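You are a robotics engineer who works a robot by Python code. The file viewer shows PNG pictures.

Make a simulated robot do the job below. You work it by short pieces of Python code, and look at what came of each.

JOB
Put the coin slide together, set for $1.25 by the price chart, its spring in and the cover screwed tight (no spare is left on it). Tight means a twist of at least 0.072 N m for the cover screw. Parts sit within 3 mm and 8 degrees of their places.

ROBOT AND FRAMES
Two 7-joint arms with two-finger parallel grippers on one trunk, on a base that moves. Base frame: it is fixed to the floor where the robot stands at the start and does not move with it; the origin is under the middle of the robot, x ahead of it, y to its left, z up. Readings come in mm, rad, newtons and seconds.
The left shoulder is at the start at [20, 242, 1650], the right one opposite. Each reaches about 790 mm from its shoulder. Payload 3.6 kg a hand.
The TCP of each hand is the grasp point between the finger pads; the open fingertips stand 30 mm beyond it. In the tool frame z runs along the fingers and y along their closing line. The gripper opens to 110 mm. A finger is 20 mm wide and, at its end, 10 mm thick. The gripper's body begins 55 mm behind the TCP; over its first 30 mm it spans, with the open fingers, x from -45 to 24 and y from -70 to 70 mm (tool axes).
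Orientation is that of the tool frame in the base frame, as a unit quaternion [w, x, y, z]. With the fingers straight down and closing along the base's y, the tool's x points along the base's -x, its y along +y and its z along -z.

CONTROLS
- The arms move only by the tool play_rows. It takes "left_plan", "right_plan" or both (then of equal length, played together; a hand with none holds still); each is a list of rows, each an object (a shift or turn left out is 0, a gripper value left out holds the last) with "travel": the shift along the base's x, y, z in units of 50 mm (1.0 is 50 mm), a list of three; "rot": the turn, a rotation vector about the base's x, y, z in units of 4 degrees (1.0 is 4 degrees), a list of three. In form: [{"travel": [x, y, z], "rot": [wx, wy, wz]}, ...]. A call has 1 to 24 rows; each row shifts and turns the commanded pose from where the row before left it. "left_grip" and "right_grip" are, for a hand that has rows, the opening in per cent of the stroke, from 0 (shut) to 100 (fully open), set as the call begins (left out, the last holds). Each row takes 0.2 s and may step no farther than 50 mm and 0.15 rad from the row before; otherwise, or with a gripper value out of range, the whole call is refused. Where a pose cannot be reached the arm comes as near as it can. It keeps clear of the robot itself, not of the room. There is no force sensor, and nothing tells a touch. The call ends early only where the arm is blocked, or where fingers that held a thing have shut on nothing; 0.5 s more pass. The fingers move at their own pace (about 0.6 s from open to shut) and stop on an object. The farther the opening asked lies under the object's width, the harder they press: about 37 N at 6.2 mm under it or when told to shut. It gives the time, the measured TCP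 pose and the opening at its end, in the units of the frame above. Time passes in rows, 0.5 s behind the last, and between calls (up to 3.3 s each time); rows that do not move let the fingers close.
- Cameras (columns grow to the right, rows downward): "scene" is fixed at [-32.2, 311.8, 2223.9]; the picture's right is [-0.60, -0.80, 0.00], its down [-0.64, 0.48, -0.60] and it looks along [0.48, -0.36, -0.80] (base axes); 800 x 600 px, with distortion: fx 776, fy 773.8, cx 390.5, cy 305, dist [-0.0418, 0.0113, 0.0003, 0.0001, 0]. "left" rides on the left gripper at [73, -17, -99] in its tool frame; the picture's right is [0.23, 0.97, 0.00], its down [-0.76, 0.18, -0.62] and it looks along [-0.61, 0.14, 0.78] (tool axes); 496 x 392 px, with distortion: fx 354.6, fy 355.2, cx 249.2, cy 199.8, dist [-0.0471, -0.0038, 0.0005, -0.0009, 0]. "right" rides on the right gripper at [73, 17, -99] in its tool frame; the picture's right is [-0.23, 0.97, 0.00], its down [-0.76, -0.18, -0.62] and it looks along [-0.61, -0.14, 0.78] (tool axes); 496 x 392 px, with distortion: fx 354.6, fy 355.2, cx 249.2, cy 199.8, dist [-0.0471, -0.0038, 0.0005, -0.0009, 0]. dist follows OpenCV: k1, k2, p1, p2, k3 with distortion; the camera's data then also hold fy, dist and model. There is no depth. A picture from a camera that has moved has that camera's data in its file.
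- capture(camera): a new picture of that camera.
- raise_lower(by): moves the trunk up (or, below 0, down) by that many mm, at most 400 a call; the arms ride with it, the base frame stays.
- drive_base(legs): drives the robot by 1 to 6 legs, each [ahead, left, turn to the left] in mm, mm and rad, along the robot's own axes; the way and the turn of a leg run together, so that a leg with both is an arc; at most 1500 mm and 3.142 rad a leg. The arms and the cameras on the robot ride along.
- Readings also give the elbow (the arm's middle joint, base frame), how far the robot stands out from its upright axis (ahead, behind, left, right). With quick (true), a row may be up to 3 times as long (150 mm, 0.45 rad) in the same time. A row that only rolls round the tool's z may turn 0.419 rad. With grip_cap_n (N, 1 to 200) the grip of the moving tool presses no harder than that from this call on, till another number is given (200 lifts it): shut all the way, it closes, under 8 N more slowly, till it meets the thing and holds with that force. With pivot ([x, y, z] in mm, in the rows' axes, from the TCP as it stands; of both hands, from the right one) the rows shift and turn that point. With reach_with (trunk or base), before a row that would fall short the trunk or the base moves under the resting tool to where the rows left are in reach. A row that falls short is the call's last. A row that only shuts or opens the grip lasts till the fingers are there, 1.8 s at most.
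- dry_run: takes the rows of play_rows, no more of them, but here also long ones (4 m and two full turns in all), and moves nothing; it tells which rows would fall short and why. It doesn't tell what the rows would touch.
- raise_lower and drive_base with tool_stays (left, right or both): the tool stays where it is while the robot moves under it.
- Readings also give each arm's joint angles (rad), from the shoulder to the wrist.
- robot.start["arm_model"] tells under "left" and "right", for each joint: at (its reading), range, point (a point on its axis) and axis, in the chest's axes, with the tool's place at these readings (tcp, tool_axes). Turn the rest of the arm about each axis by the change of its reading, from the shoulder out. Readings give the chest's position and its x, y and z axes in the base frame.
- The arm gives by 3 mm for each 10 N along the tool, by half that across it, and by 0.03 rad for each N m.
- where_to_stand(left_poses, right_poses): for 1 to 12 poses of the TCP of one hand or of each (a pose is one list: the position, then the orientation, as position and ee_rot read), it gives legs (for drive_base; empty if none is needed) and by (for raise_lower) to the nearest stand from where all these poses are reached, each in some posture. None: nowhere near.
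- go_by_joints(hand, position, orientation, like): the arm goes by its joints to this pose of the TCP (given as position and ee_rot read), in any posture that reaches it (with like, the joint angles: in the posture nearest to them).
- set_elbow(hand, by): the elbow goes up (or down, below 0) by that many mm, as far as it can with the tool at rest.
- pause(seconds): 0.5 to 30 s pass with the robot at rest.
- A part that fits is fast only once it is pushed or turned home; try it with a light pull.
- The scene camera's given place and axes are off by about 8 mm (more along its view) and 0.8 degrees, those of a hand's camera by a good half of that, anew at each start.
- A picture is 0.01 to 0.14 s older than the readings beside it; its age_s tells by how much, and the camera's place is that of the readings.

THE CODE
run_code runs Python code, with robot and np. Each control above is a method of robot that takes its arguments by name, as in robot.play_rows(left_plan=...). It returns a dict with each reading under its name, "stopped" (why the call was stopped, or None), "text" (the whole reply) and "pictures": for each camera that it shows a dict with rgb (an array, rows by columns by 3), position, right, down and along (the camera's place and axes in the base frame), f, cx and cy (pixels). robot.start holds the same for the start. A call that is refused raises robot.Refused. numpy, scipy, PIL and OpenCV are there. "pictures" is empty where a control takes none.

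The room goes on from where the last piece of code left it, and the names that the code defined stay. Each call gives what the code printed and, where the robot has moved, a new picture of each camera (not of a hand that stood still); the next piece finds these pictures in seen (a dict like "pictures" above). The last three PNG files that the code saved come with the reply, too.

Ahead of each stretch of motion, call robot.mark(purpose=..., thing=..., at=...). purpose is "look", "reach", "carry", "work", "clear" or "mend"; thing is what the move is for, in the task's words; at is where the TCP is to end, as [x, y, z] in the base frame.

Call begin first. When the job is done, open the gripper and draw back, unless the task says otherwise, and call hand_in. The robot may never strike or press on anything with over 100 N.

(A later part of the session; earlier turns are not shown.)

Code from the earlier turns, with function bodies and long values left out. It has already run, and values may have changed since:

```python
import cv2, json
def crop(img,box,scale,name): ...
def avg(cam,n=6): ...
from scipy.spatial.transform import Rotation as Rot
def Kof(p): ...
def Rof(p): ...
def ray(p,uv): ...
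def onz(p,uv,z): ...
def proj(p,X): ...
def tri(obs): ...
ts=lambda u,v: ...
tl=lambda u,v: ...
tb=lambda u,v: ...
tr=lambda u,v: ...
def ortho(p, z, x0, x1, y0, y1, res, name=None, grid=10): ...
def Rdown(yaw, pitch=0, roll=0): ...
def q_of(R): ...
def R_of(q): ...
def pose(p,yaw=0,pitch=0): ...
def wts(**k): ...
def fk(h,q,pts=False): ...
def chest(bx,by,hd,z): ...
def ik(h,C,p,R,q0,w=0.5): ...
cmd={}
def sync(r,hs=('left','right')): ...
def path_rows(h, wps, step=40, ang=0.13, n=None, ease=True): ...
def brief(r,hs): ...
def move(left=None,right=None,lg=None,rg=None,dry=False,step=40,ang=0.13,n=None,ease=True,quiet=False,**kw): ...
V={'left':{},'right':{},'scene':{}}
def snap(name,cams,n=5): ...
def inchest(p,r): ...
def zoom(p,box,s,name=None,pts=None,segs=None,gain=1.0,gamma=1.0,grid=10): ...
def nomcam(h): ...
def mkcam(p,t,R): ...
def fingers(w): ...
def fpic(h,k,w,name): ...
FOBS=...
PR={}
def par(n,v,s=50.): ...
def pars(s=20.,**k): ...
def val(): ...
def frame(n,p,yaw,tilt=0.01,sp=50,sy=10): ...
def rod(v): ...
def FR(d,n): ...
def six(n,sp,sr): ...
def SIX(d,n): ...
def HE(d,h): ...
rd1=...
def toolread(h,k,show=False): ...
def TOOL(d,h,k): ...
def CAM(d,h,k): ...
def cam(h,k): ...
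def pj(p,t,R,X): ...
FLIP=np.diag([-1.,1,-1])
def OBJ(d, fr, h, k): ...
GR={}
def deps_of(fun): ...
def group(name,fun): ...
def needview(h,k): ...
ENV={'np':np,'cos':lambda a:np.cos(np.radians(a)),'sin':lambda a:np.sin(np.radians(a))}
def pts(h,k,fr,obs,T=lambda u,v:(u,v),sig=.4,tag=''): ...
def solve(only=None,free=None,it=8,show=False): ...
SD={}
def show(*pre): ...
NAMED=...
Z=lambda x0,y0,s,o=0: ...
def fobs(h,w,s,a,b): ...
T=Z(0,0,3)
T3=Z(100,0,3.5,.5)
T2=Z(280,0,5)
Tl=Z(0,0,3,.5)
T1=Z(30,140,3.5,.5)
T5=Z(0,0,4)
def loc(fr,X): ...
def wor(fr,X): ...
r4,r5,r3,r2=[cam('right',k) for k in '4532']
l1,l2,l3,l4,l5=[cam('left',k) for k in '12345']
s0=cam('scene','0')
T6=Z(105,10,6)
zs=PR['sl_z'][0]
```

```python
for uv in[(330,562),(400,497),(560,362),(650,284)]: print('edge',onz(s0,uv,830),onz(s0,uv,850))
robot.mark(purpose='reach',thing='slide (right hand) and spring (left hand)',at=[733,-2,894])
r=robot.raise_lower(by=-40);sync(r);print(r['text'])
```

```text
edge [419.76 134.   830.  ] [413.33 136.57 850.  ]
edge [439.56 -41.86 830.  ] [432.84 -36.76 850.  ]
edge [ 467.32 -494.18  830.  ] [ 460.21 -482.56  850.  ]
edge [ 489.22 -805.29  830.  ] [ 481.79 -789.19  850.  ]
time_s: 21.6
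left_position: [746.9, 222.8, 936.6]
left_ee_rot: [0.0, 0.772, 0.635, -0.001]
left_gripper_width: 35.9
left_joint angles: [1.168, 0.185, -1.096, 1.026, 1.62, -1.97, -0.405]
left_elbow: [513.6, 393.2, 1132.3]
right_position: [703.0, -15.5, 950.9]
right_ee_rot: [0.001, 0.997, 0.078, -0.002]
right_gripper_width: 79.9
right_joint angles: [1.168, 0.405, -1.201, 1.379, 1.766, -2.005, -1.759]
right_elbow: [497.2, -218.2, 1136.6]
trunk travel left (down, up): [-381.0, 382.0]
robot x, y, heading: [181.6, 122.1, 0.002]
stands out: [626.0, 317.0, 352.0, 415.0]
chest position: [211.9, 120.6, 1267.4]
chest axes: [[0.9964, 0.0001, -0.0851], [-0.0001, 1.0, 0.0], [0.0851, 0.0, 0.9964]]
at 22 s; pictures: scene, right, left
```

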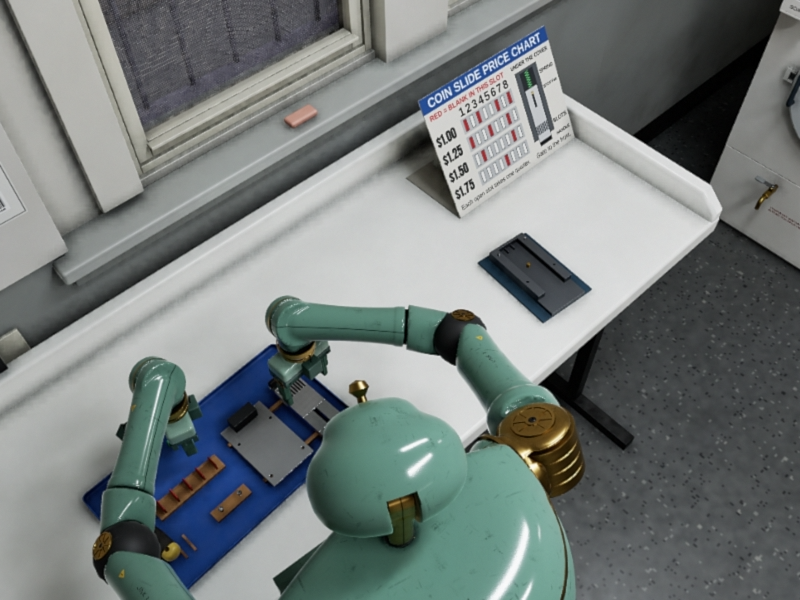

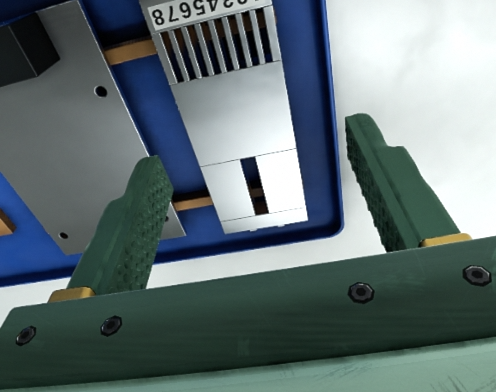

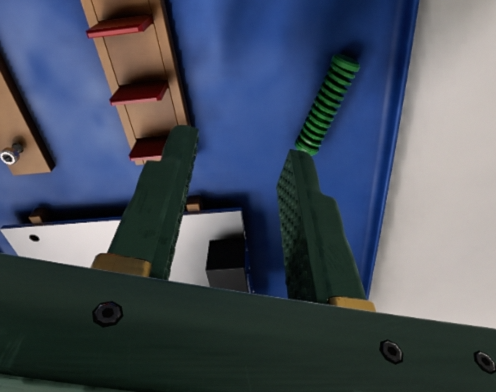

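```python
snap('6',['left','right'])
r=robot.drive_base(legs=[[38,8,0]]);sync(r);print(r['text']);snap('7',['left','right'])
from scipy.ndimage import map_coordinates,gaussian_filter1d
def curve(sp,n):
    # ('a','b'[,t0,t1]) segment, or ('circ','centre','r',a0,a1)
    if sp[0]=='circ':
        c=compile(f'(({NAMED.get(sp[1],sp[1])}),{sp[2]})','','eval');a=np.radians(np.linspace(*(sp[3:5] if len(sp)>3 else (0,360)),n))
        U=np.c_[np.cos(a),np.sin(a),0*a]
        def f(d):
            o,r=eval(c,ENV,d);return np.array(o,float)+r*U
    else:
        c=compile(f'(({NAMED.get(sp[0],sp[0])}),({NAMED.get(sp[1],sp[1])}))','','eval');t=np.linspace(*(sp[2:4] if len(sp)>2 else (.08,.92)),n)[:,None]
        def f(d):
            a,b=np.array(eval(c,ENV,d),float);return a+t*(b-a)
    return f
def handmask(h,k,w=None):
    p=V[h][k]
    if h=='scene': return np.zeros(p['rgb'].shape[:2],np.uint8)
    if w is None: w=p['read'].get(h+'_gripper_width',110 if h=='left' else 80)
    t,R=HE(val(),h);m=np.zeros((392,496),np.uint8)
    for s in(-1,1):
        for z0,z1,th,xx in((30.5,8,10.5,10.5),(12,-45,19,11.5)):
            X=np.array([[x,s*(w/2+y),z] for x in(-xx,xx) for y in(0,th) for z in(z0,z1)])
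            cv2.fillConvexPoly(m,cv2.convexHull(pj(p,t,R,X).round().astype(np.int32)),1)
    cv2.fillConvexPoly(m,np.array([[0,307],[496,233],[496,392],[0,392]] if h=='right' else [[0,250],[496,324],[496,392],[0,392]],np.int32),1)
    return cv2.dilate(m,np.ones((7,7),np.uint8))
def edges(h,k,fr,specs,rng=2.5,sig=.5,thr=5,tag='e',sp=6,mask=None,gam=1.0):
    needview(h,k);p=V[h][k];d=val();img=255*(p['rgb']/255.)**gam;m=handmask(h,k)
    if mask is not None: m=m|mask
    t,R=OBJ(d,fr,h,k);C=CAM(d,h,k);items=[];s=np.arange(-rng-1,rng+1.01,.1)
    for spc in specs:
        pol=0
        if spc[-1] in('+','-'): pol=1 if spc[-1]=='+' else -1;spc=spc[:-1]
        uv=pj(p,*C,curve(spc,20)(d)@R.T+t);L=np.linalg.norm(np.diff(uv,axis=0),axis=1).sum()
        n=int(np.clip(L/(sp if spc[0]!='circ' else 2.5),2,30));f=curve(spc,n);uv=pj(p,*C,f(d)@R.T+t)
        tg=np.gradient(uv,axis=0);tg/=np.linalg.norm(tg,axis=1)[:,None]+1e-9;nm=np.c_[-tg[:,1],tg[:,0]];ok=[];me=[]
        hw=min(L/n/2,3) if spc[0]!='circ' else .7
        for i in range(n):
            u,v=uv[i]
            if not(3<u<m.shape[1]-4 and 3<v<m.shape[0]-4) or m[int(v),int(u)]: continue
            Q=uv[i]+s[:,None,None]*nm[i]+np.linspace(-hw,hw,5)[None,:,None]*tg[i]
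            pr=np.stack([map_coordinates(img[...,c],[Q[...,1],Q[...,0]],order=1,mode='nearest').mean(1) for c in range(3)],1)
            g=gaussian_filter1d(pr,5,axis=0,order=1)*10
            g=np.sqrt((g**2).mean(1)) if not pol else pol*g.mean(1)
            j=10+np.argmax(g[10:-10]*(1-.3*(s[10:-10]/rng)**2))
            while 9<j<len(s)-10 and max(g[j-1],g[j+1])>g[j]: j+=1 if g[j+1]>g[j-1] else -1
            if g[j]<thr or j<=10 or j>=len(s)-11: continue
            ok.append(i);me.append(uv[i]+s[j]*nm[i])
        if ok: items.append((f,np.array(ok),np.array(me),nm[ok]))
    if not items: print('no edges',h,k,fr);return
    ME=np.vstack([i[2] for i in items]);NM=np.vstack([i[3] for i in items])
    def fun(d):
        t,R=OBJ(d,fr,h,k);X=np.vstack([f(d)[ok] for f,ok,_,_ in items])@R.T+t
        return ((pj(p,*CAM(d,h,k),X)-ME)*NM).sum(1)/sig
    group(f'{h[0]}{k}:{fr}:{tag}',fun);p.setdefault('me',{})[fr+tag]=ME
def overlay(h,k,sets,box,s,name,dots=False,**kw):
    d=val();p=V[h][k];segs=[]
    for fr,specs in sets:
        t,R=OBJ(d,fr,h,k)
        for spc in specs:
            if spc[-1] in('+','-'): spc=spc[:-1]
            if spc[0]!='circ': spc=spc[:2]+(0,1)
            segs.append(pj(p,*CAM(d,h,k),curve(spc,25)(d)@R.T+t))
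    return zoom(p,box,s,name,segs=segs,pts=np.vstack(list(p['me'].values())) if dots and 'me' in p else None,**kw)
par('s4',132,5);par('s5',152,5);par('s6',160,5);par('sH',17,5);par('sT',14,3);par('sp',6.5,1);par('sw',1.7,1)
SLOT=[(f'-s3,{3.5-i}*sp+{s}*sw,0',f'-s4,{3.5-i}*sp+{s}*sw,0') for i in range(8) for s in(-1,1)]
SLOTEND=[(f'-{e},{3.5-i}*sp-sw,0',f'-{e},{3.5-i}*sp+sw,0',.4,.6) for i in range(8) for e in('s3','s4')]
SLOUT=[('sRR','-s4,sW,0'),('sRL','-s4,-sW,0'),('sRR','sRL',.03,.25),('sRR','sRL',.75,.97)]
SLPIN=[('p1R','p2R'),('p1L','p2L'),('p1R','p1L',.25,.75),('p2R','p2L',.25,.75)]
SL=SLOUT+SLPIN+SLOT+SLOTEND
COV=[('cRR','cFR'),('cRL','cFL'),('cRR','cRL')]
par('chR',3,1);par('chF',2.7,1)
COVH=[('circ','hRR','chR'),('circ','hRL','chR'),('circ','hFR','chF'),('circ','hFL','chF')]
for k in '67': edges('right',k,'sl',SLOUT+SLPIN,5);edges('right',k,'cov',COV,5)
solve()
for k in '4567':
    edges('right',k,'sl',SL,1.6);edges('right',k,'cov',COV,2)
solve(show=True);show('heright','sl_','s','vr6','vr7')
overlay('right','7',[('sl',SL),('cov',COV+COVH)],(0,0,420,290),3.6,'a.png',grid=20);zoom(V['left']['7'],(0,0,400,310),3.6,'b.png',grid=20);
```

```text
time_s: 22.8
left_position: [784.7, 231.1, 936.3]
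left_ee_rot: [-0.001, 0.772, 0.635, -0.001]
left_gripper_width: 35.9
left_joint angles: [1.169, 0.183, -1.096, 1.019, 1.62, -1.969, -0.408]
left_elbow: [547.4, 403.1, 1132.3]
right_position: [741.1, -6.9, 949.3]
right_ee_rot: [0.001, 0.997, 0.078, -0.002]
right_gripper_width: 79.9
right_joint angles: [1.168, 0.403, -1.201, 1.377, 1.768, -2.007, -1.759]
right_elbow: [534.9, -211.9, 1134.3]
trunk travel left (down, up): [-381.0, 382.0]
robot x, y, heading: [219.7, 126.1, 0.0]
stands out: [626.0, 299.0, 351.0, 415.0]
chest position: [247.9, 129.1, 1268.0]
chest axes: [[0.9964, -0.0001, -0.0846], [0.0001, 1.0, 0.0001], [0.0846, -0.0001, 0.9964]]
{'fingright110.2-1': 0.5, 'fingright110.21': 1.1, 'fingright79.9-1': 0.6, 'fingright79.91': 1.5, 'fingleft109.7-1': 0.9, 'fingleft109.71': 0.3, 'fingleft35.91': 0.7, 'fingleft35.9-1': 1.1, 'r4:cov': 0.7, 'r4:sl': 1.0, 'r5:cov': 0.9, 'r5:sl': 1.2, 'r3:cov': 0.4, 'r3:sl': 1.1, 'r2:cov': 0.6, 'r2:sl': 0.7, 'l2:cov': 1.8, 'l2:blk': 0.5, 'l2:rack': 0.7, 'l1:cov': 0.6, 'l1:blk': 1.0, 'l1:rack': 0.8, 'l3:cov': 0.6, 'l3:rack': 0.5, 'l4:cov': 0.8, 'l4:rack': 0.9, 'l4:blk': 0.5, 'l5:cov': 0.9, 'l5:rack': 0.6, 'l5:blk': 0.4, 's0:cov': 0.6, 's0:sl': 1.0, 'r6:sl:e': 0.3, 'r6:cov:e': 0.3, 'r7:sl:e': 0.3, 'r7:cov:e': 0.2, 'r4:sl:e': 0.4, 'r4:cov:e': 0.6, 'r5:sl:e': 0.2, 'r5:cov:e': 0.6}
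heright_x=7.41±0.31  heright_rx=0.23±0.07  heright_y=0.51±0.26  heright_ry=-0.11±0.08  heright_z=-4.42±0.49  heright_rz=-0.10±0.08
sl_x=619.34±0.30  sl_y=-19.35±0.28  sl_z=876.05±0.55  sl_yaw=188.54±0.08
sl_x=619.34±0.30  sl_y=-19.35±0.28  sl_z=876.05±0.55  sl_yaw=188.54±0.08  sW=28.91±0.05  s1=12.10±0.12  s2=56.99±0.15  s3=107.96±0.21  s4=132.93±0.25  s5=152.00±0.00  s6=160.00±0.00  sH=17.00±0.00  sT=14.00±0.00  spw=4.59±0.04  sp=6.49±0.01  sw=1.81±0.02
vr6_x=-0.24±0.33  vr6_rx=-0.06±0.08  vr6_y=0.17±0.28  vr6_ry=0.01±0.09  vr6_z=-0.66±0.33  vr6_rz=0.01±0.06
vr7_x=-0.06±0.35  vr7_rx=-0.00±0.08  vr7_y=-0.50±0.29  vr7_ry=0.03±0.09  vr7_z=0.00±0.35  vr7_rz=0.06±0.06
at 23 s; pictures: scene, right, left, a.png, b.png
```

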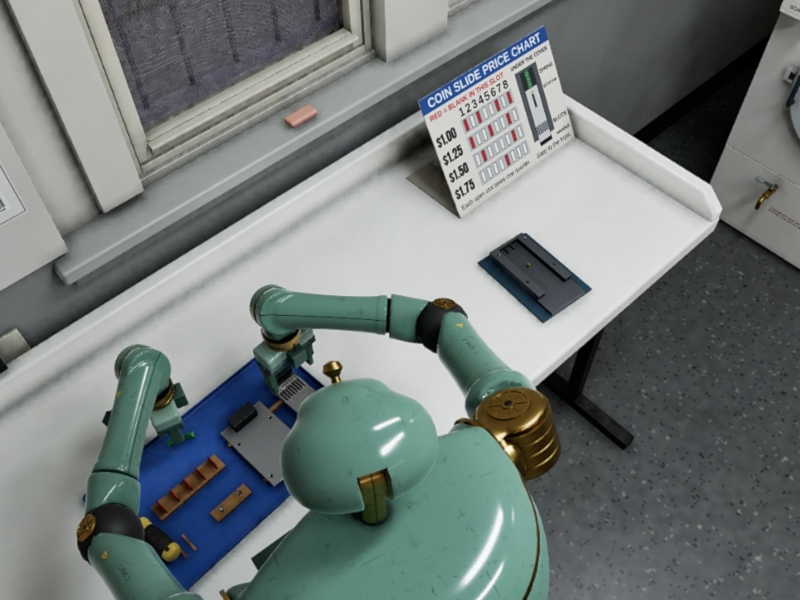

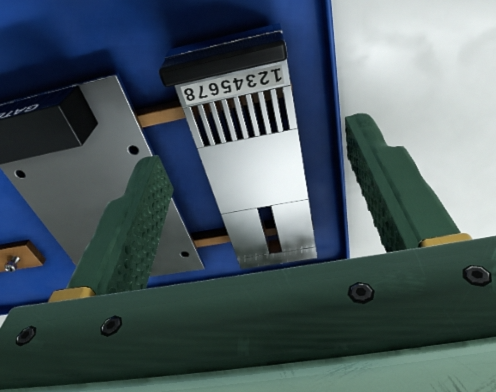

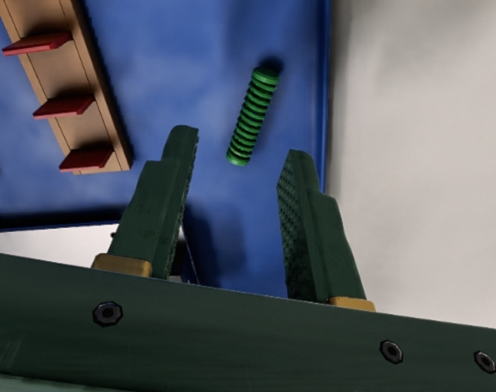

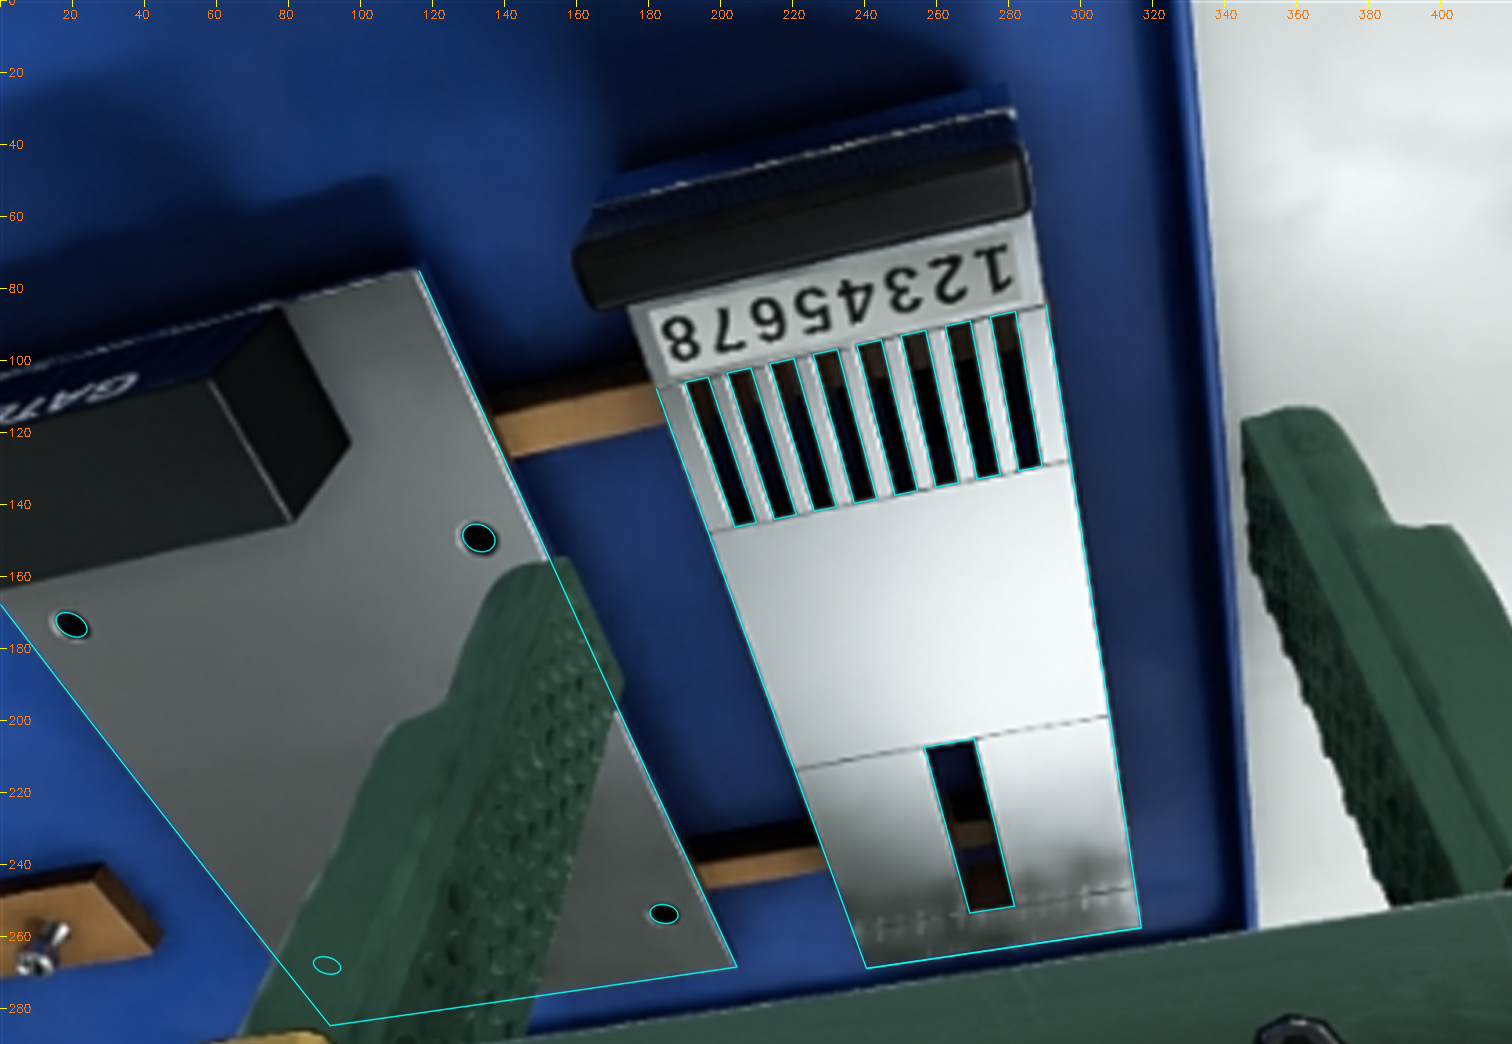

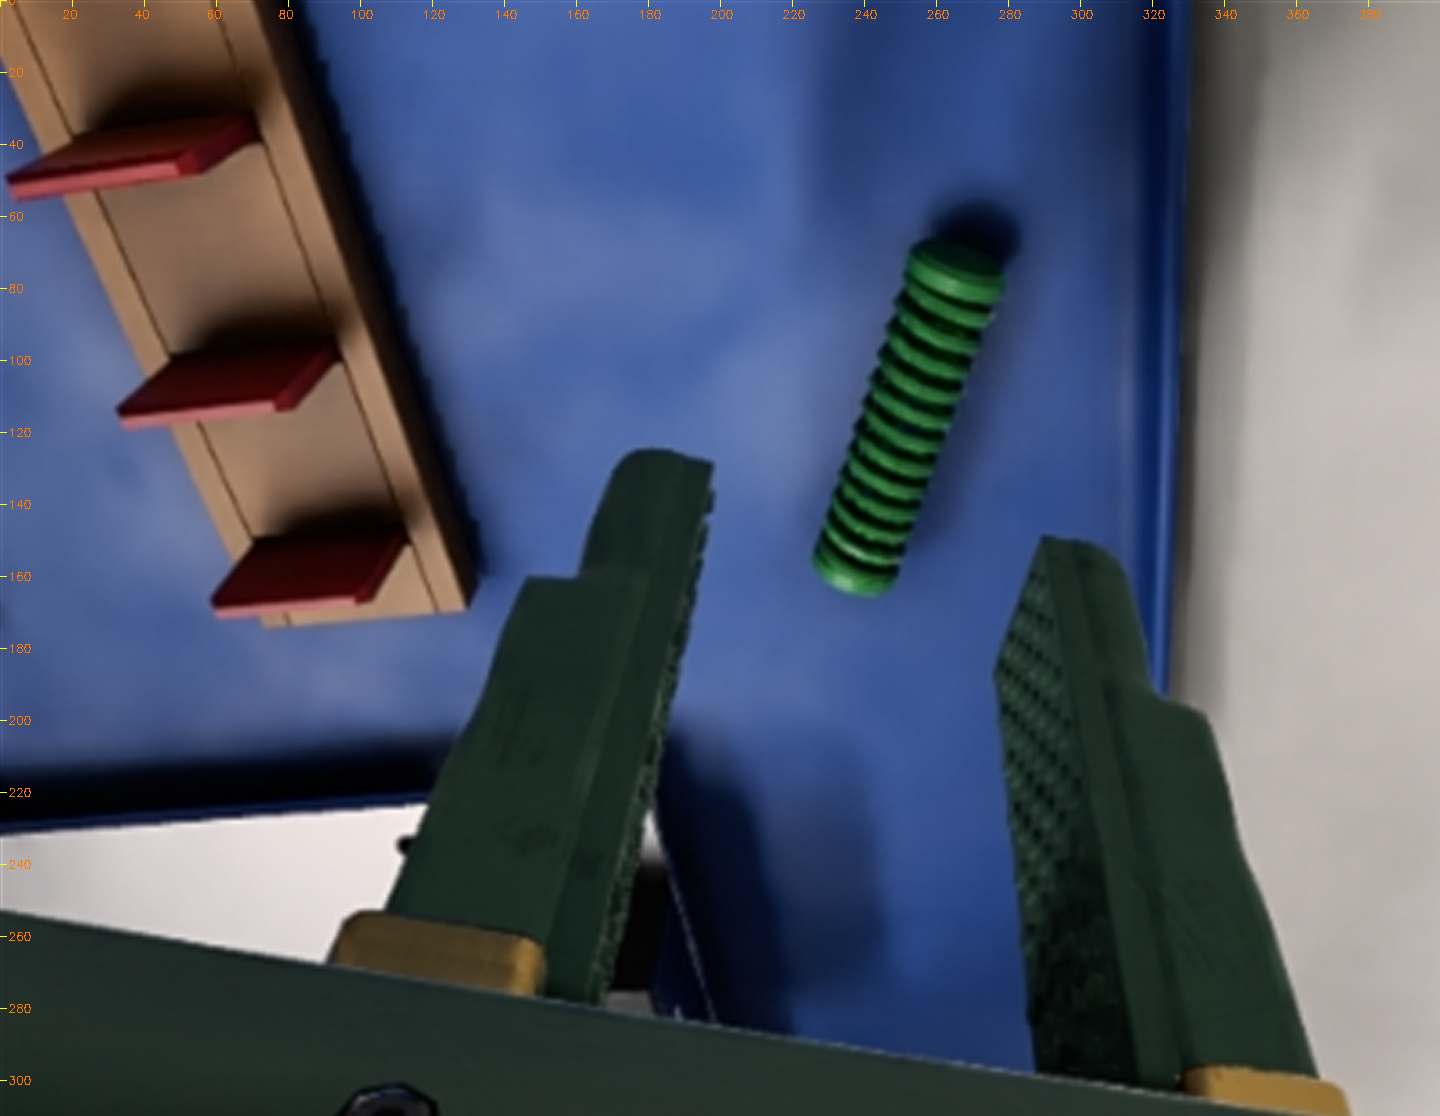

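```python
T36=Z(0,0,3.6)
pts('left','7','rack',dict(rFR=(469,610),rNR=(262,628)),T36);edges('left','7','cov',COV,4);solve()
l7=cam('left','7')
print(onz(l7,T36(958,262),859),onz(l7,T36(812,560),859),onz(l7,T36(898,578),859),onz(l7,T36(904,264),859),onz(l7,T36(1004,286),859))
def est(h,k):
    t,R=TOOL(val(),h,k);cmd[h]=(t,Rot.from_matrix(R));print(h,'est',t,Rot.from_matrix(R@FLIP).as_euler('ZYX',degrees=True))
est('right','7');est('left','7')
gs=wor('sl',[-116,0,0]);gs[2]=895.5;print(gs)
gp=np.array([789.6,228.5,884.5])
robot.mark(purpose='reach',thing='slide (right hand) and spring (left hand)',at=gs.tolist())
r=move(left=[(gp+[0,0,25],Rdown(-104)),(gp,None)],right=[(gs+[0,0,25],Rdown(188.54)),(gs,None)],step=18,lg=30);snap('8',['left','right'])
edges('right','8','sl',SLOUT,5);solve();edges('right','8','sl',SL,1.6);solve();print(TOOL(val(),'right','8')[0],loc('sl',TOOL(val(),'right','8')[0]))
```

```text
[795.83 252.44 859.  ] [776.51 204.58 859.  ] [790.21 201.96 859.  ] [788.52 251.79 859.  ] [802.4  249.49 859.  ]
right est [740.91  -7.59 948.72] [-171.     -0.19    0.15]
left est [784.61 231.93 936.79] [-101.05    0.06   -0.1 ]
[734.05  -2.1  895.5 ]
left pos [789.1, 227.6, 883.7] cmd [789.6 228.5 884.5] roterr [-0.16  0.02  0.03] w 29.8 q [1.124, 0.106, -1.107, 0.831, 1.482, -1.784, -0.63] elbow [544.9, 374.6, 1115.9]
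right pos [732.3, -1.6, 896.0] cmd [734.05  -2.1  895.5 ] roterr [ 0.23  0.02 -0.05] w 79.9 q [1.072, 0.374, -1.206, 1.319, 1.62, -1.876, -1.841] elbow [522.2, -199.2, 1107.5]
  !! left joints allow a turn about the tool's z of: [2.269, -3.665]
  !! right joints allow a turn about the tool's z of: [4.887, -1.047]
[733.29  -1.97 896.49] [-115.38   -0.27   20.56]
at 24 s; pictures: scene, right, left
```

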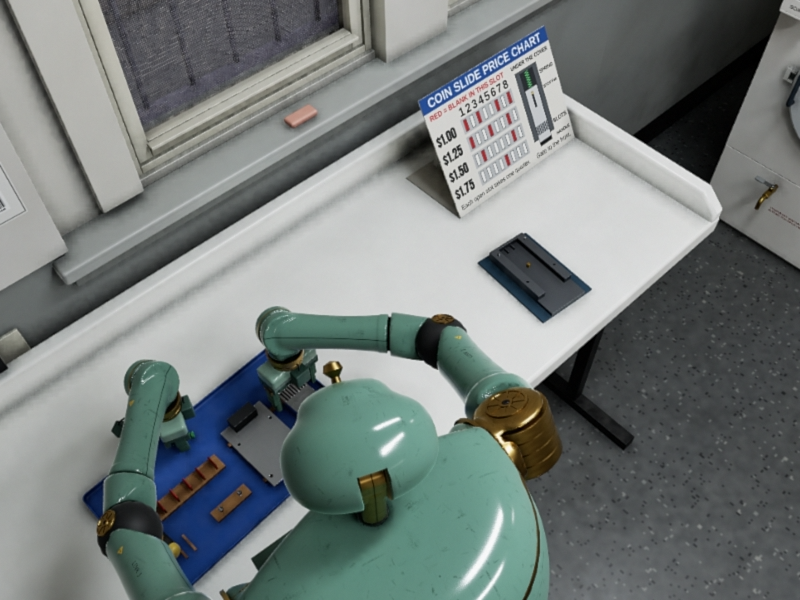

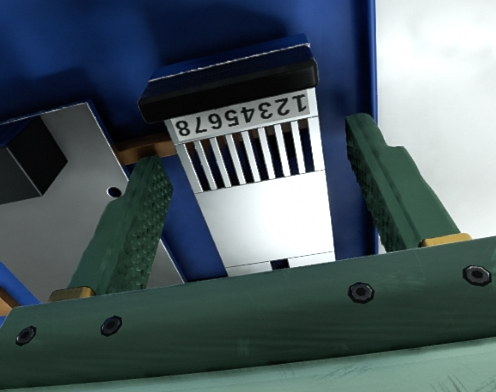

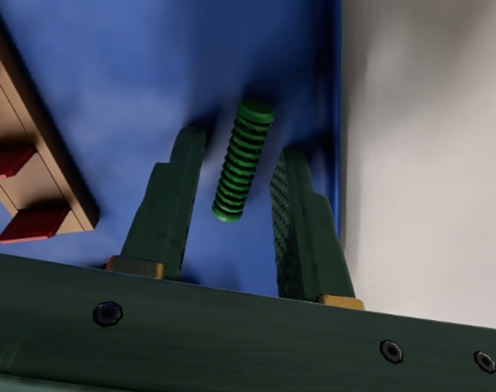

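```python
def rel(h,d,R=None): return [(cmd[h][0]+np.array(d,float),R)]
r=move(left=rel('left',[0,0,0]),right=rel('right',[0,0,0]),lg=10,rg=0)
snap('9',['left','right'])
if 50<r['right_gripper_width']<60 and r['left_gripper_width']>11:
    robot.mark(purpose='carry',thing='slide and spring',at=[590,-600,1000])
    r=move(left=rel('left',[0,0,90]),right=rel('right',[0,0,90]),step=25);snap('10',V)
```

```text
left pos [789.0, 227.9, 883.7] cmd [789.6 228.5 884.5] roterr [-0.3   0.2   0.03] w 13.1 q [1.124, 0.106, -1.105, 0.831, 1.484, -1.784, -0.632] elbow [544.9, 374.6, 1115.9]
right pos [732.8, -2.1, 896.3] cmd [734.05  -2.1  895.5 ] roterr [ 0.11  0.01 -0.05] w 57.8 q [1.072, 0.374, -1.204, 1.318, 1.618, -1.876, -1.843] elbow [527.3, -203.4, 1107.2]
  !! left joints allow a turn about the tool's z of: [2.269, -3.665]
  !! right joints allow a turn about the tool's z of: [4.887, -1.047]
left pos [790.6, 227.2, 975.9] cmd [789.6 228.5 974.5] roterr [-0.14  0.18  0.03] w 13.1 q [1.222, 0.18, -1.066, 1.047, 1.698, -2.079, -0.386] elbow [557.4, 402.6, 1147.8]
right pos [732.5, -1.6, 986.1] cmd [734.05  -2.1  985.5 ] roterr [ 0.12 -0.11  0.06] w 57.8 q [1.234, 0.429, -1.215, 1.468, 1.876, -2.079, -1.642] elbow [538.1, -218.7, 1153.4]
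  !! left joints allow a turn about the tool's z of: [2.618, -3.491]
  !! right joints allow a turn about the tool's z of: [5.236, -1.396]
at 27 s; pictures: scene, right, left
```

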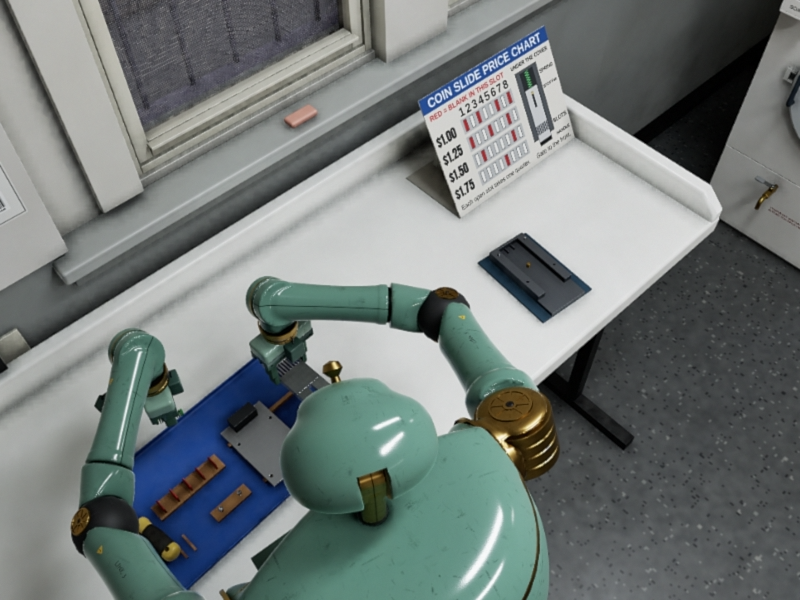

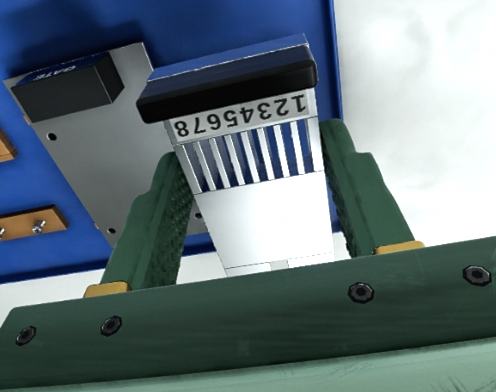

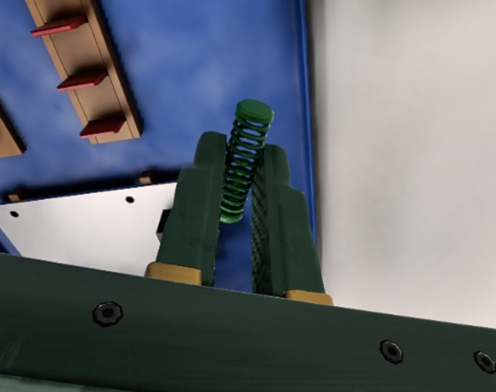

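```python
frame('Hsl',[115.4,0,-20.5],0,tilt=3,sp=5,sy=3)
for it in range(2):
    for k in('10',): edges('right',k,'Hsl',SL,2.2 if it==0 else 1.5)
    solve(only=lambda k:'Hsl' in k,free=lambda n:n.startswith('Hsl'),show=True)
show('Hsl')
LW=[([690,350,995],Rdown(0))];RW=[([660,0,1005],Rdown(95)),([565,56,1005],Rdown(0))]
move(left=LW,right=RW,dry=True)
```

```text
{'r10:Hsl:e': 0.6}
{'r10:Hsl:e': 0.6}
Hsl_x=115.22±0.11  Hsl_y=-0.06±0.14  Hsl_z=-19.35±0.35  Hsl_yaw=-0.04±0.07  Hsl_rx=0.04±0.24  Hsl_ry=-0.24±0.20
27 every row is in reach
at 27 s; pictures: scene
```

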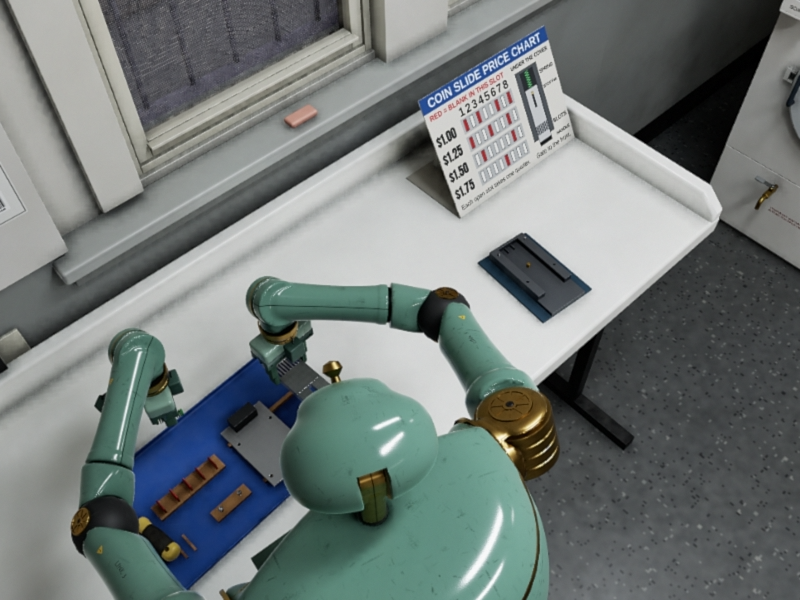

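```python
r=move(left=LW,right=RW,n=24,ang=.145);snap('11',['left'])
r=robot.drive_base(legs=[[25,-530,0]]);sync(r);print(r['text']);snap('12',['right','scene'])
zoom(V['right']['12'],(0,20,260,320),4,'a.png',grid=20,gamma=.6);
```

```text
left pos [690.6, 348.7, 995.2] cmd [690. 350. 995.] roterr [ 0.11  0.11 -0.23] w 13.1 q [1.246, 0.761, -1.269, 1.751, 1.948, -2.002, 1.595] elbow [496.4, 564.9, 1176.1]
right pos [564.7, 57.7, 1006.3] cmd [ 565.   56. 1005.] roterr [-0.23  0.11 -0.23] w 57.8 q [1.62, 0.464, -1.772, 2.101, 1.943, -1.682, 2.166] elbow [554.4, -223.7, 1248.6]
  !! left joints allow a turn about the tool's z of: [4.887, -1.396]
  !! right joints allow a turn about the tool's z of: [0.873, -5.585]
time_s: 36.4
left_position: [716.8, -173.7, 995.6]
left_ee_rot: [0.0, -0.004, 1.0, -0.001]
left_gripper_width: 13.1
left_joint angles: [1.244, 0.763, -1.267, 1.752, 1.946, -1.997, 1.597]
left_elbow: [519.6, 39.1, 1175.4]
right_position: [592.4, -467.2, 1006.1]
right_ee_rot: [0.0, -0.001, 1.0, -0.001]
right_gripper_width: 57.8
right_joint angles: [1.62, 0.464, -1.773, 2.103, 1.941, -1.682, 2.168]
right_elbow: [588.8, -750.7, 1249.1]
trunk travel left (down, up): [-381.0, 382.0]
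robot x, y, heading: [243.6, -395.5, 0.002]
stands out: [526.0, 301.0, 510.0, 419.0]
chest position: [276.2, -398.2, 1267.0]
chest axes: [[0.9963, 0.0073, -0.0855], [-0.0073, 1.0, 0.0005], [0.0855, 0.0002, 0.9963]]
at 36 s; pictures: scene, right, left, a.png
```

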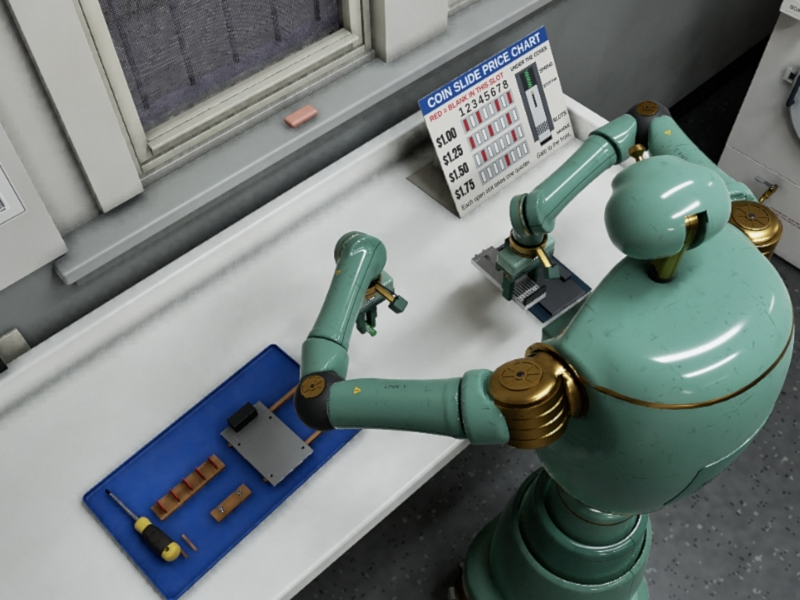

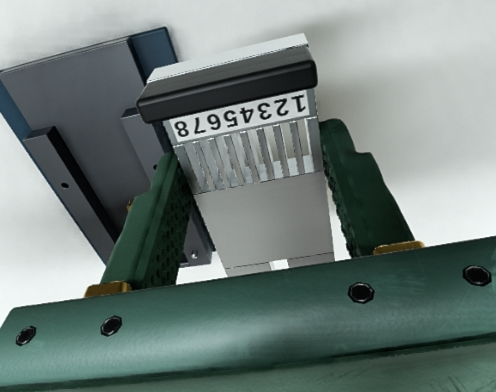

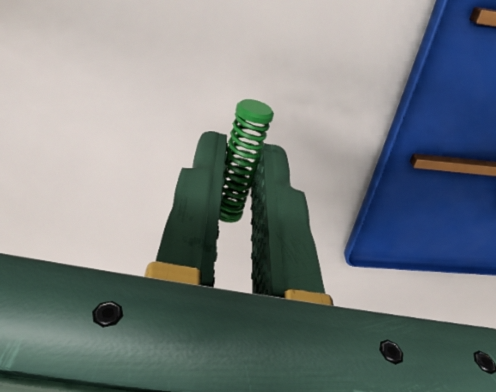

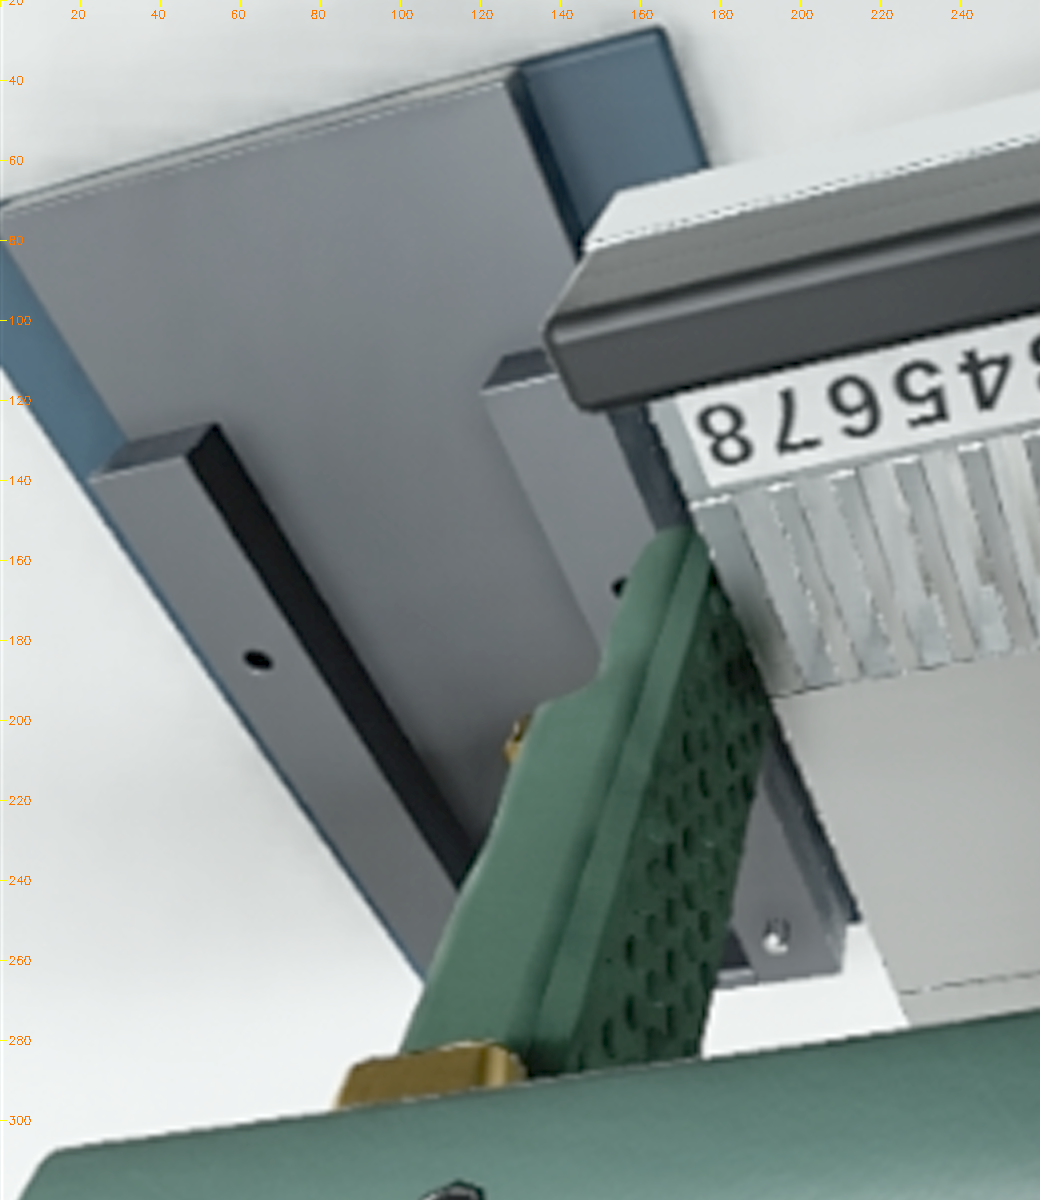

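```python
frame('ho',[762,-600,878],0)
par('hW',50,.3);par('hI',30,2);par('hL',160,.5);par('hD',15,3);par('hB',210,10);par('hhr',2.5,1);par('hRW',9,3);par('pinu',80,5);par('pinz',-2,5);par('pinr',4,1)
NAMED.update(oRL='0,hW,0',oRR='0,-hW,0',oFL='-hL,hW,0',oFR='-hL,-hW,0',iFL='-hL,hI,0',iFR='-hL,-hI,0',oFLb='-hL,hW,-hD',oFRb='-hL,-hW,-hD',iFLb='-hL,hI,-hD',iFRb='-hL,-hI,-hD',fFL='-hB,hW,-hD',fFR='-hB,-hW,-hD',tL='-chf,chv,0',tR='-chf,-chv,0',iRL='-hRW,hI,0',iRR='-hRW,-hI,0')
pts('right','12','ho',dict(oFR=(88,482),iFR=(186,456),iFRb=(217,422),oFRb=(127,446),iFL=(481,391),iFLb=(501,355),fFL=(505,78),tR=(258,660),oRL=(841,970)),Z(0,20,4))
pts('scene','0','ho',dict(oRL=(172,238),oRR=(402,88),tL=(438,432),tR=(625,310),oFR=(742,385),iFR=(697,412),iFL=(562,508),oFL=(515,540),fFL=(612,662)),tb,sig=.6)
solve();show('ho','h','vr12')
HO=[('oFL','oRL'),('oFR','oRR'),('iFL','iRL'),('iFR','iRR'),('oFL','iFL',.2,.8),('oFR','iFR',.2,.8),('oFLb','iFLb',.2,.8),('oFRb','iFRb',.2,.8),('fFL','oFLb'),('fFR','oFRb'),('fFL','fFR'),('oRL','oRR'),('circ','tL','hhr'),('circ','tR','hhr')]
overlay('right','12',[('ho',HO)],(0,20,260,320),4,'a.png',grid=20,gamma=.6);overlay('scene','5',[('ho',HO)],(465,220,605,330),8,'b.png',grid=20,gamma=.6);
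s0=cam('scene','0');print(loc('ho',onz(s0,tb(445,306),PR['ho_z'][0]-2)),loc('ho',onz(s0,tb(440,324),PR['ho_z'][0]-15)))
```

```text
ho_x=757.70±0.95  ho_y=-596.71±1.03  ho_z=880.03±1.21  ho_yaw=-0.64±0.18
heleft_x=2.40±0.35  heleft_rx=0.09±0.10  heleft_y=2.24±0.31  heleft_ry=0.75±0.11  heleft_z=2.69±0.50  heleft_rz=-0.81±0.08  heright_x=7.44±0.30  heright_rx=0.20±0.07  heright_y=0.46±0.24  heright_ry=-0.09±0.07  heright_z=-4.60±0.48  heright_rz=-0.10±0.07  hescene_x=4.60±5.60  hescene_rx=1.16±0.18  hescene_y=-5.68±4.82  hescene_ry=-0.46±0.23  hescene_z=-9.37±4.48  hescene_rz=-0.68±0.11  ho_x=757.70±0.95  ho_y=-596.71±1.03  ho_z=880.03±1.21  ho_yaw=-0.64±0.18  hW=50.22±0.21  hI=29.71±0.21  hL=159.60±0.34  hD=14.39±0.41  hB=205.27±0.53  hhr=2.50±0.00  hRW=9.00±0.00
vr12_x=-0.10±0.67  vr12_rx=0.07±0.11  vr12_y=-0.29±0.67  vr12_ry=0.02±0.11  vr12_z=0.10±0.69  vr12_rz=-0.00±0.12
[-76.7    0.95  -2.  ] [-74.25  -1.28 -15.  ]
at 36 s; pictures: a.png, b.png
```

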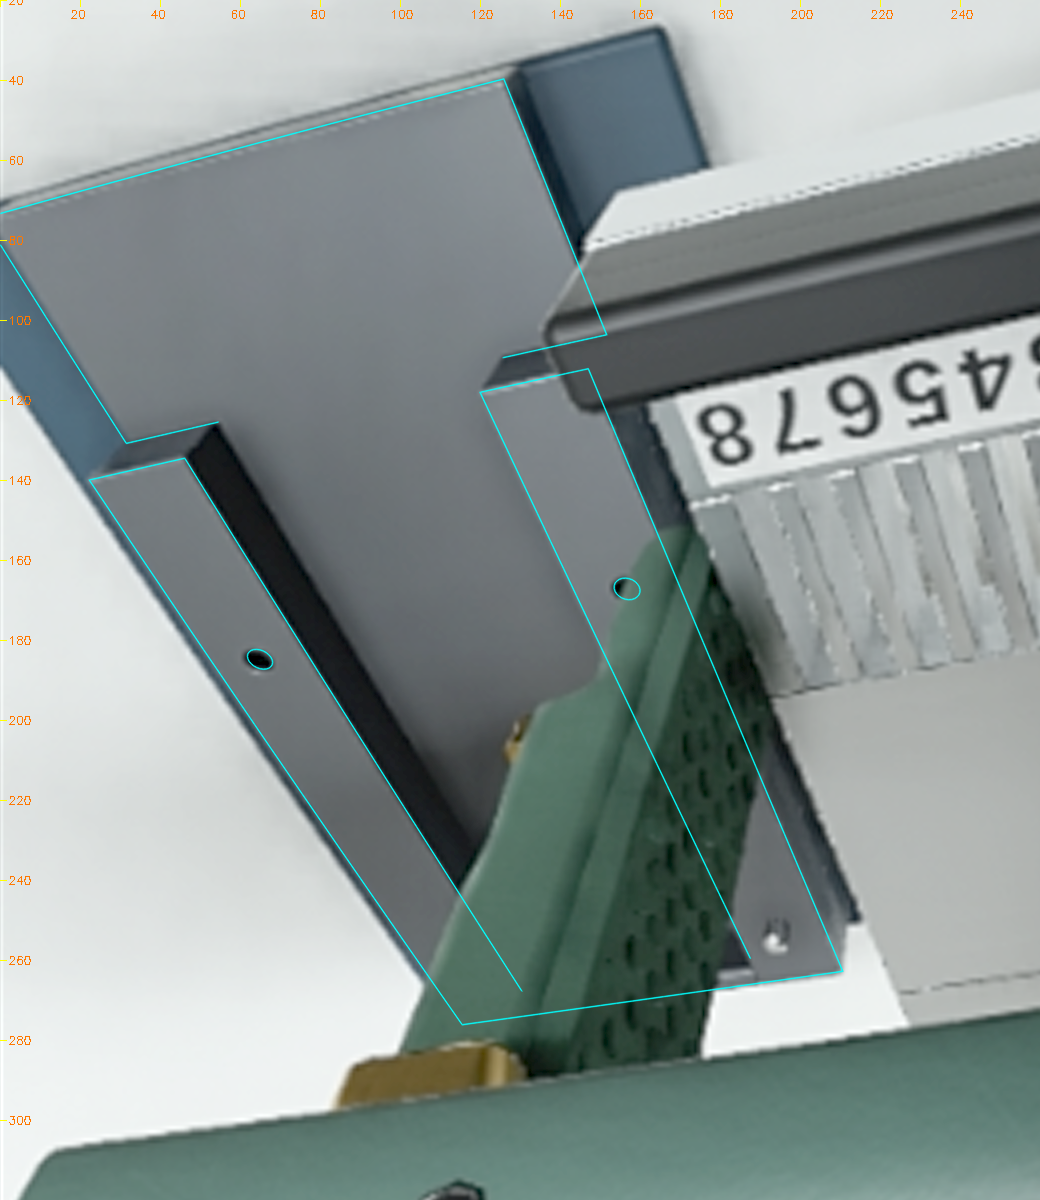

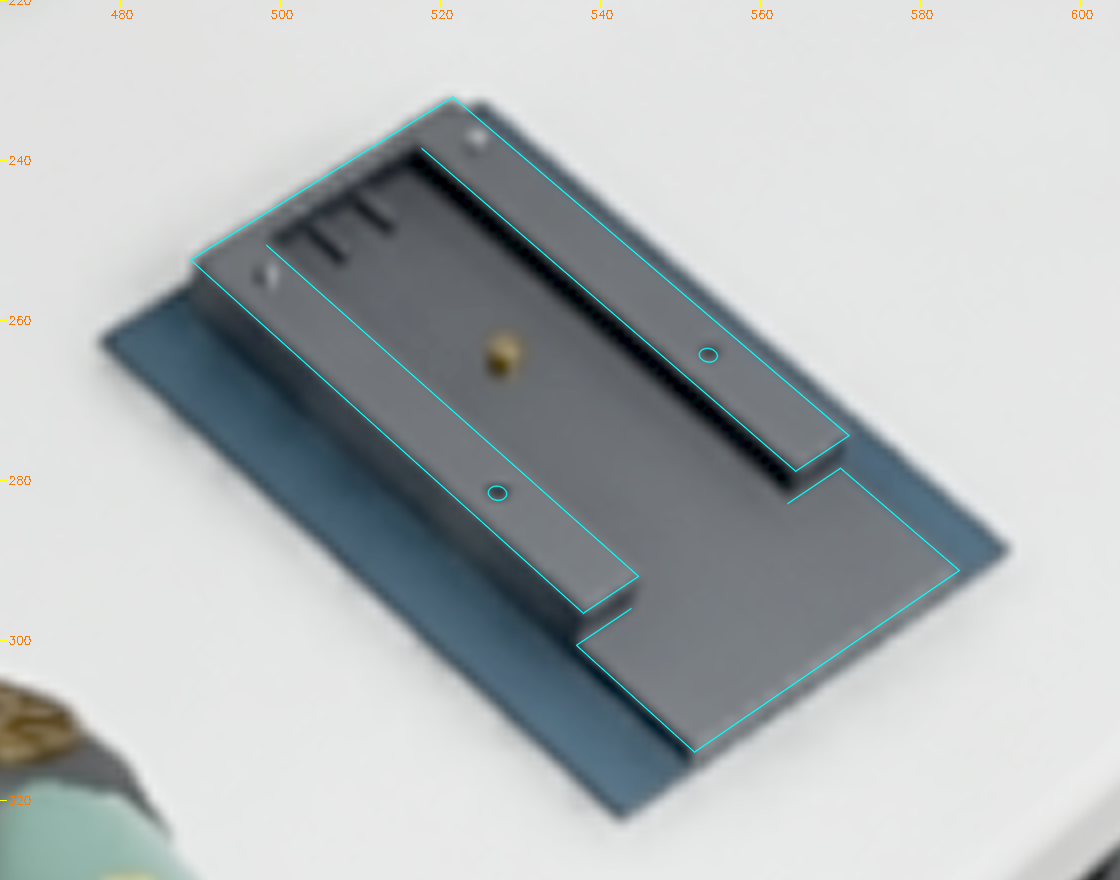

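```python
r=robot.drive_base(legs=[[10,-135,0]]);sync(r);brief(r,['right']);snap('13',['right'])
def heldmask(h,k,fr,boxes):
    d=val();t,R=OBJ(d,fr,h,k);m=np.zeros(V[h][k]['rgb'].shape[:2],np.uint8)
    for b in boxes:
        X=np.array([[x,y,z] for x in b[0] for y in b[1] for z in b[2]],float)@R.T+t
        cv2.fillConvexPoly(m,cv2.convexHull(np.clip(pj(V[h][k],*CAM(d,h,k),X),-2000,2000).round().astype(np.int32)),1)
    return cv2.dilate(m,np.ones((7,7),np.uint8))
SLBOX=[((-160,0),(-29,29),(-14,0)),((-160,-151),(-29,29),(0,20))]
def fitho(k,mask=None,h='right',specs=None,rngs=(6,3,1.8)):
    needview(h,k)
    for rg in rngs:
        edges(h,k,'ho',specs or HO,rg,thr=2,mask=mask() if mask else None);solve(only=lambda g:g.startswith(h[0]+k+':'),free=lambda n:n.startswith('v'+h[0]+k+'_'))
for k in('12','13'): fitho(k,lambda:heldmask('right',k,'Hsl',SLBOX))
solve();show('ho_','hW','hI','hL','hD','vr13');est('right','13')
tgt=wor('ho',[-56-115.3,0,19.8+14+22]);print(tgt)
robot.mark(purpose='carry',thing='slide',at=wor('ho',[-175,0,19.5]).tolist())
r=move(right=[(tgt,Rdown(PR['ho_yaw'][0]))],step=25);snap('14',['right','scene'])
k='14';fitho(k,lambda:heldmask('right',k,'Hsl',SLBOX));solve();show('ho_','hW','hI','hL','hD','vr14')
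overlay('right','14',[('ho',HO),('Hsl',SL)],(60,10,400,310),4,'a.png',grid=20,gamma=.7);overlay('right','13',[('ho',HO),('Hsl',SL)],(60,0,400,300),4,'b.png',grid=20,gamma=.7);
```

```text
right pos [603.5, -601.2, 1005.5] cmd [ 603.5 -601.2 1005.5] roterr [0. 0. 0.] w 57.8 q [1.618, 0.464, -1.773, 2.103, 1.943, -1.682, 2.168] elbow [600.0, -884.6, 1248.3]
ho_x=757.32±0.70  ho_y=-596.02±0.69  ho_z=878.04±0.92  ho_yaw=-0.67±0.14
hW=50.46±0.15
hI=29.41±0.12
hL=159.53±0.28
hD=14.82±0.29
vr13_x=-0.21±0.54  vr13_rx=-0.01±0.11  vr13_y=-0.25±0.55  vr13_ry=0.05±0.11  vr13_z=1.48±0.59  vr13_rz=-0.02±0.11
right est [ 603.11 -601.4  1005.66] [ 0.12  0.23 -0.24]
[ 586.03 -594.02  933.83]
right pos [587.2, -593.8, 934.2] cmd [ 586.03 -594.02  933.83] roterr [ 0.23 -0.    0.55] w 57.8 q [1.454, 0.426, -1.85, 2.065, 1.705, -1.606, 2.192] elbow [597.5, -876.7, 1197.7]
  !! right joints allow a turn about the tool's z of: [0.698, -5.236]
ho_x=757.92±0.61  ho_y=-595.92±0.57  ho_z=878.11±0.83  ho_yaw=-0.64±0.12
hW=50.42±0.14
hI=29.41±0.12
hL=159.51±0.28
hD=15.17±0.27
vr14_x=-1.10±0.45  vr14_rx=-0.04±0.12  vr14_y=-0.09±0.45  vr14_ry=0.12±0.11  vr14_z=0.16±0.49  vr14_rz=0.06±0.10
at 39 s; pictures: scene, right, left, a.png, b.png
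```

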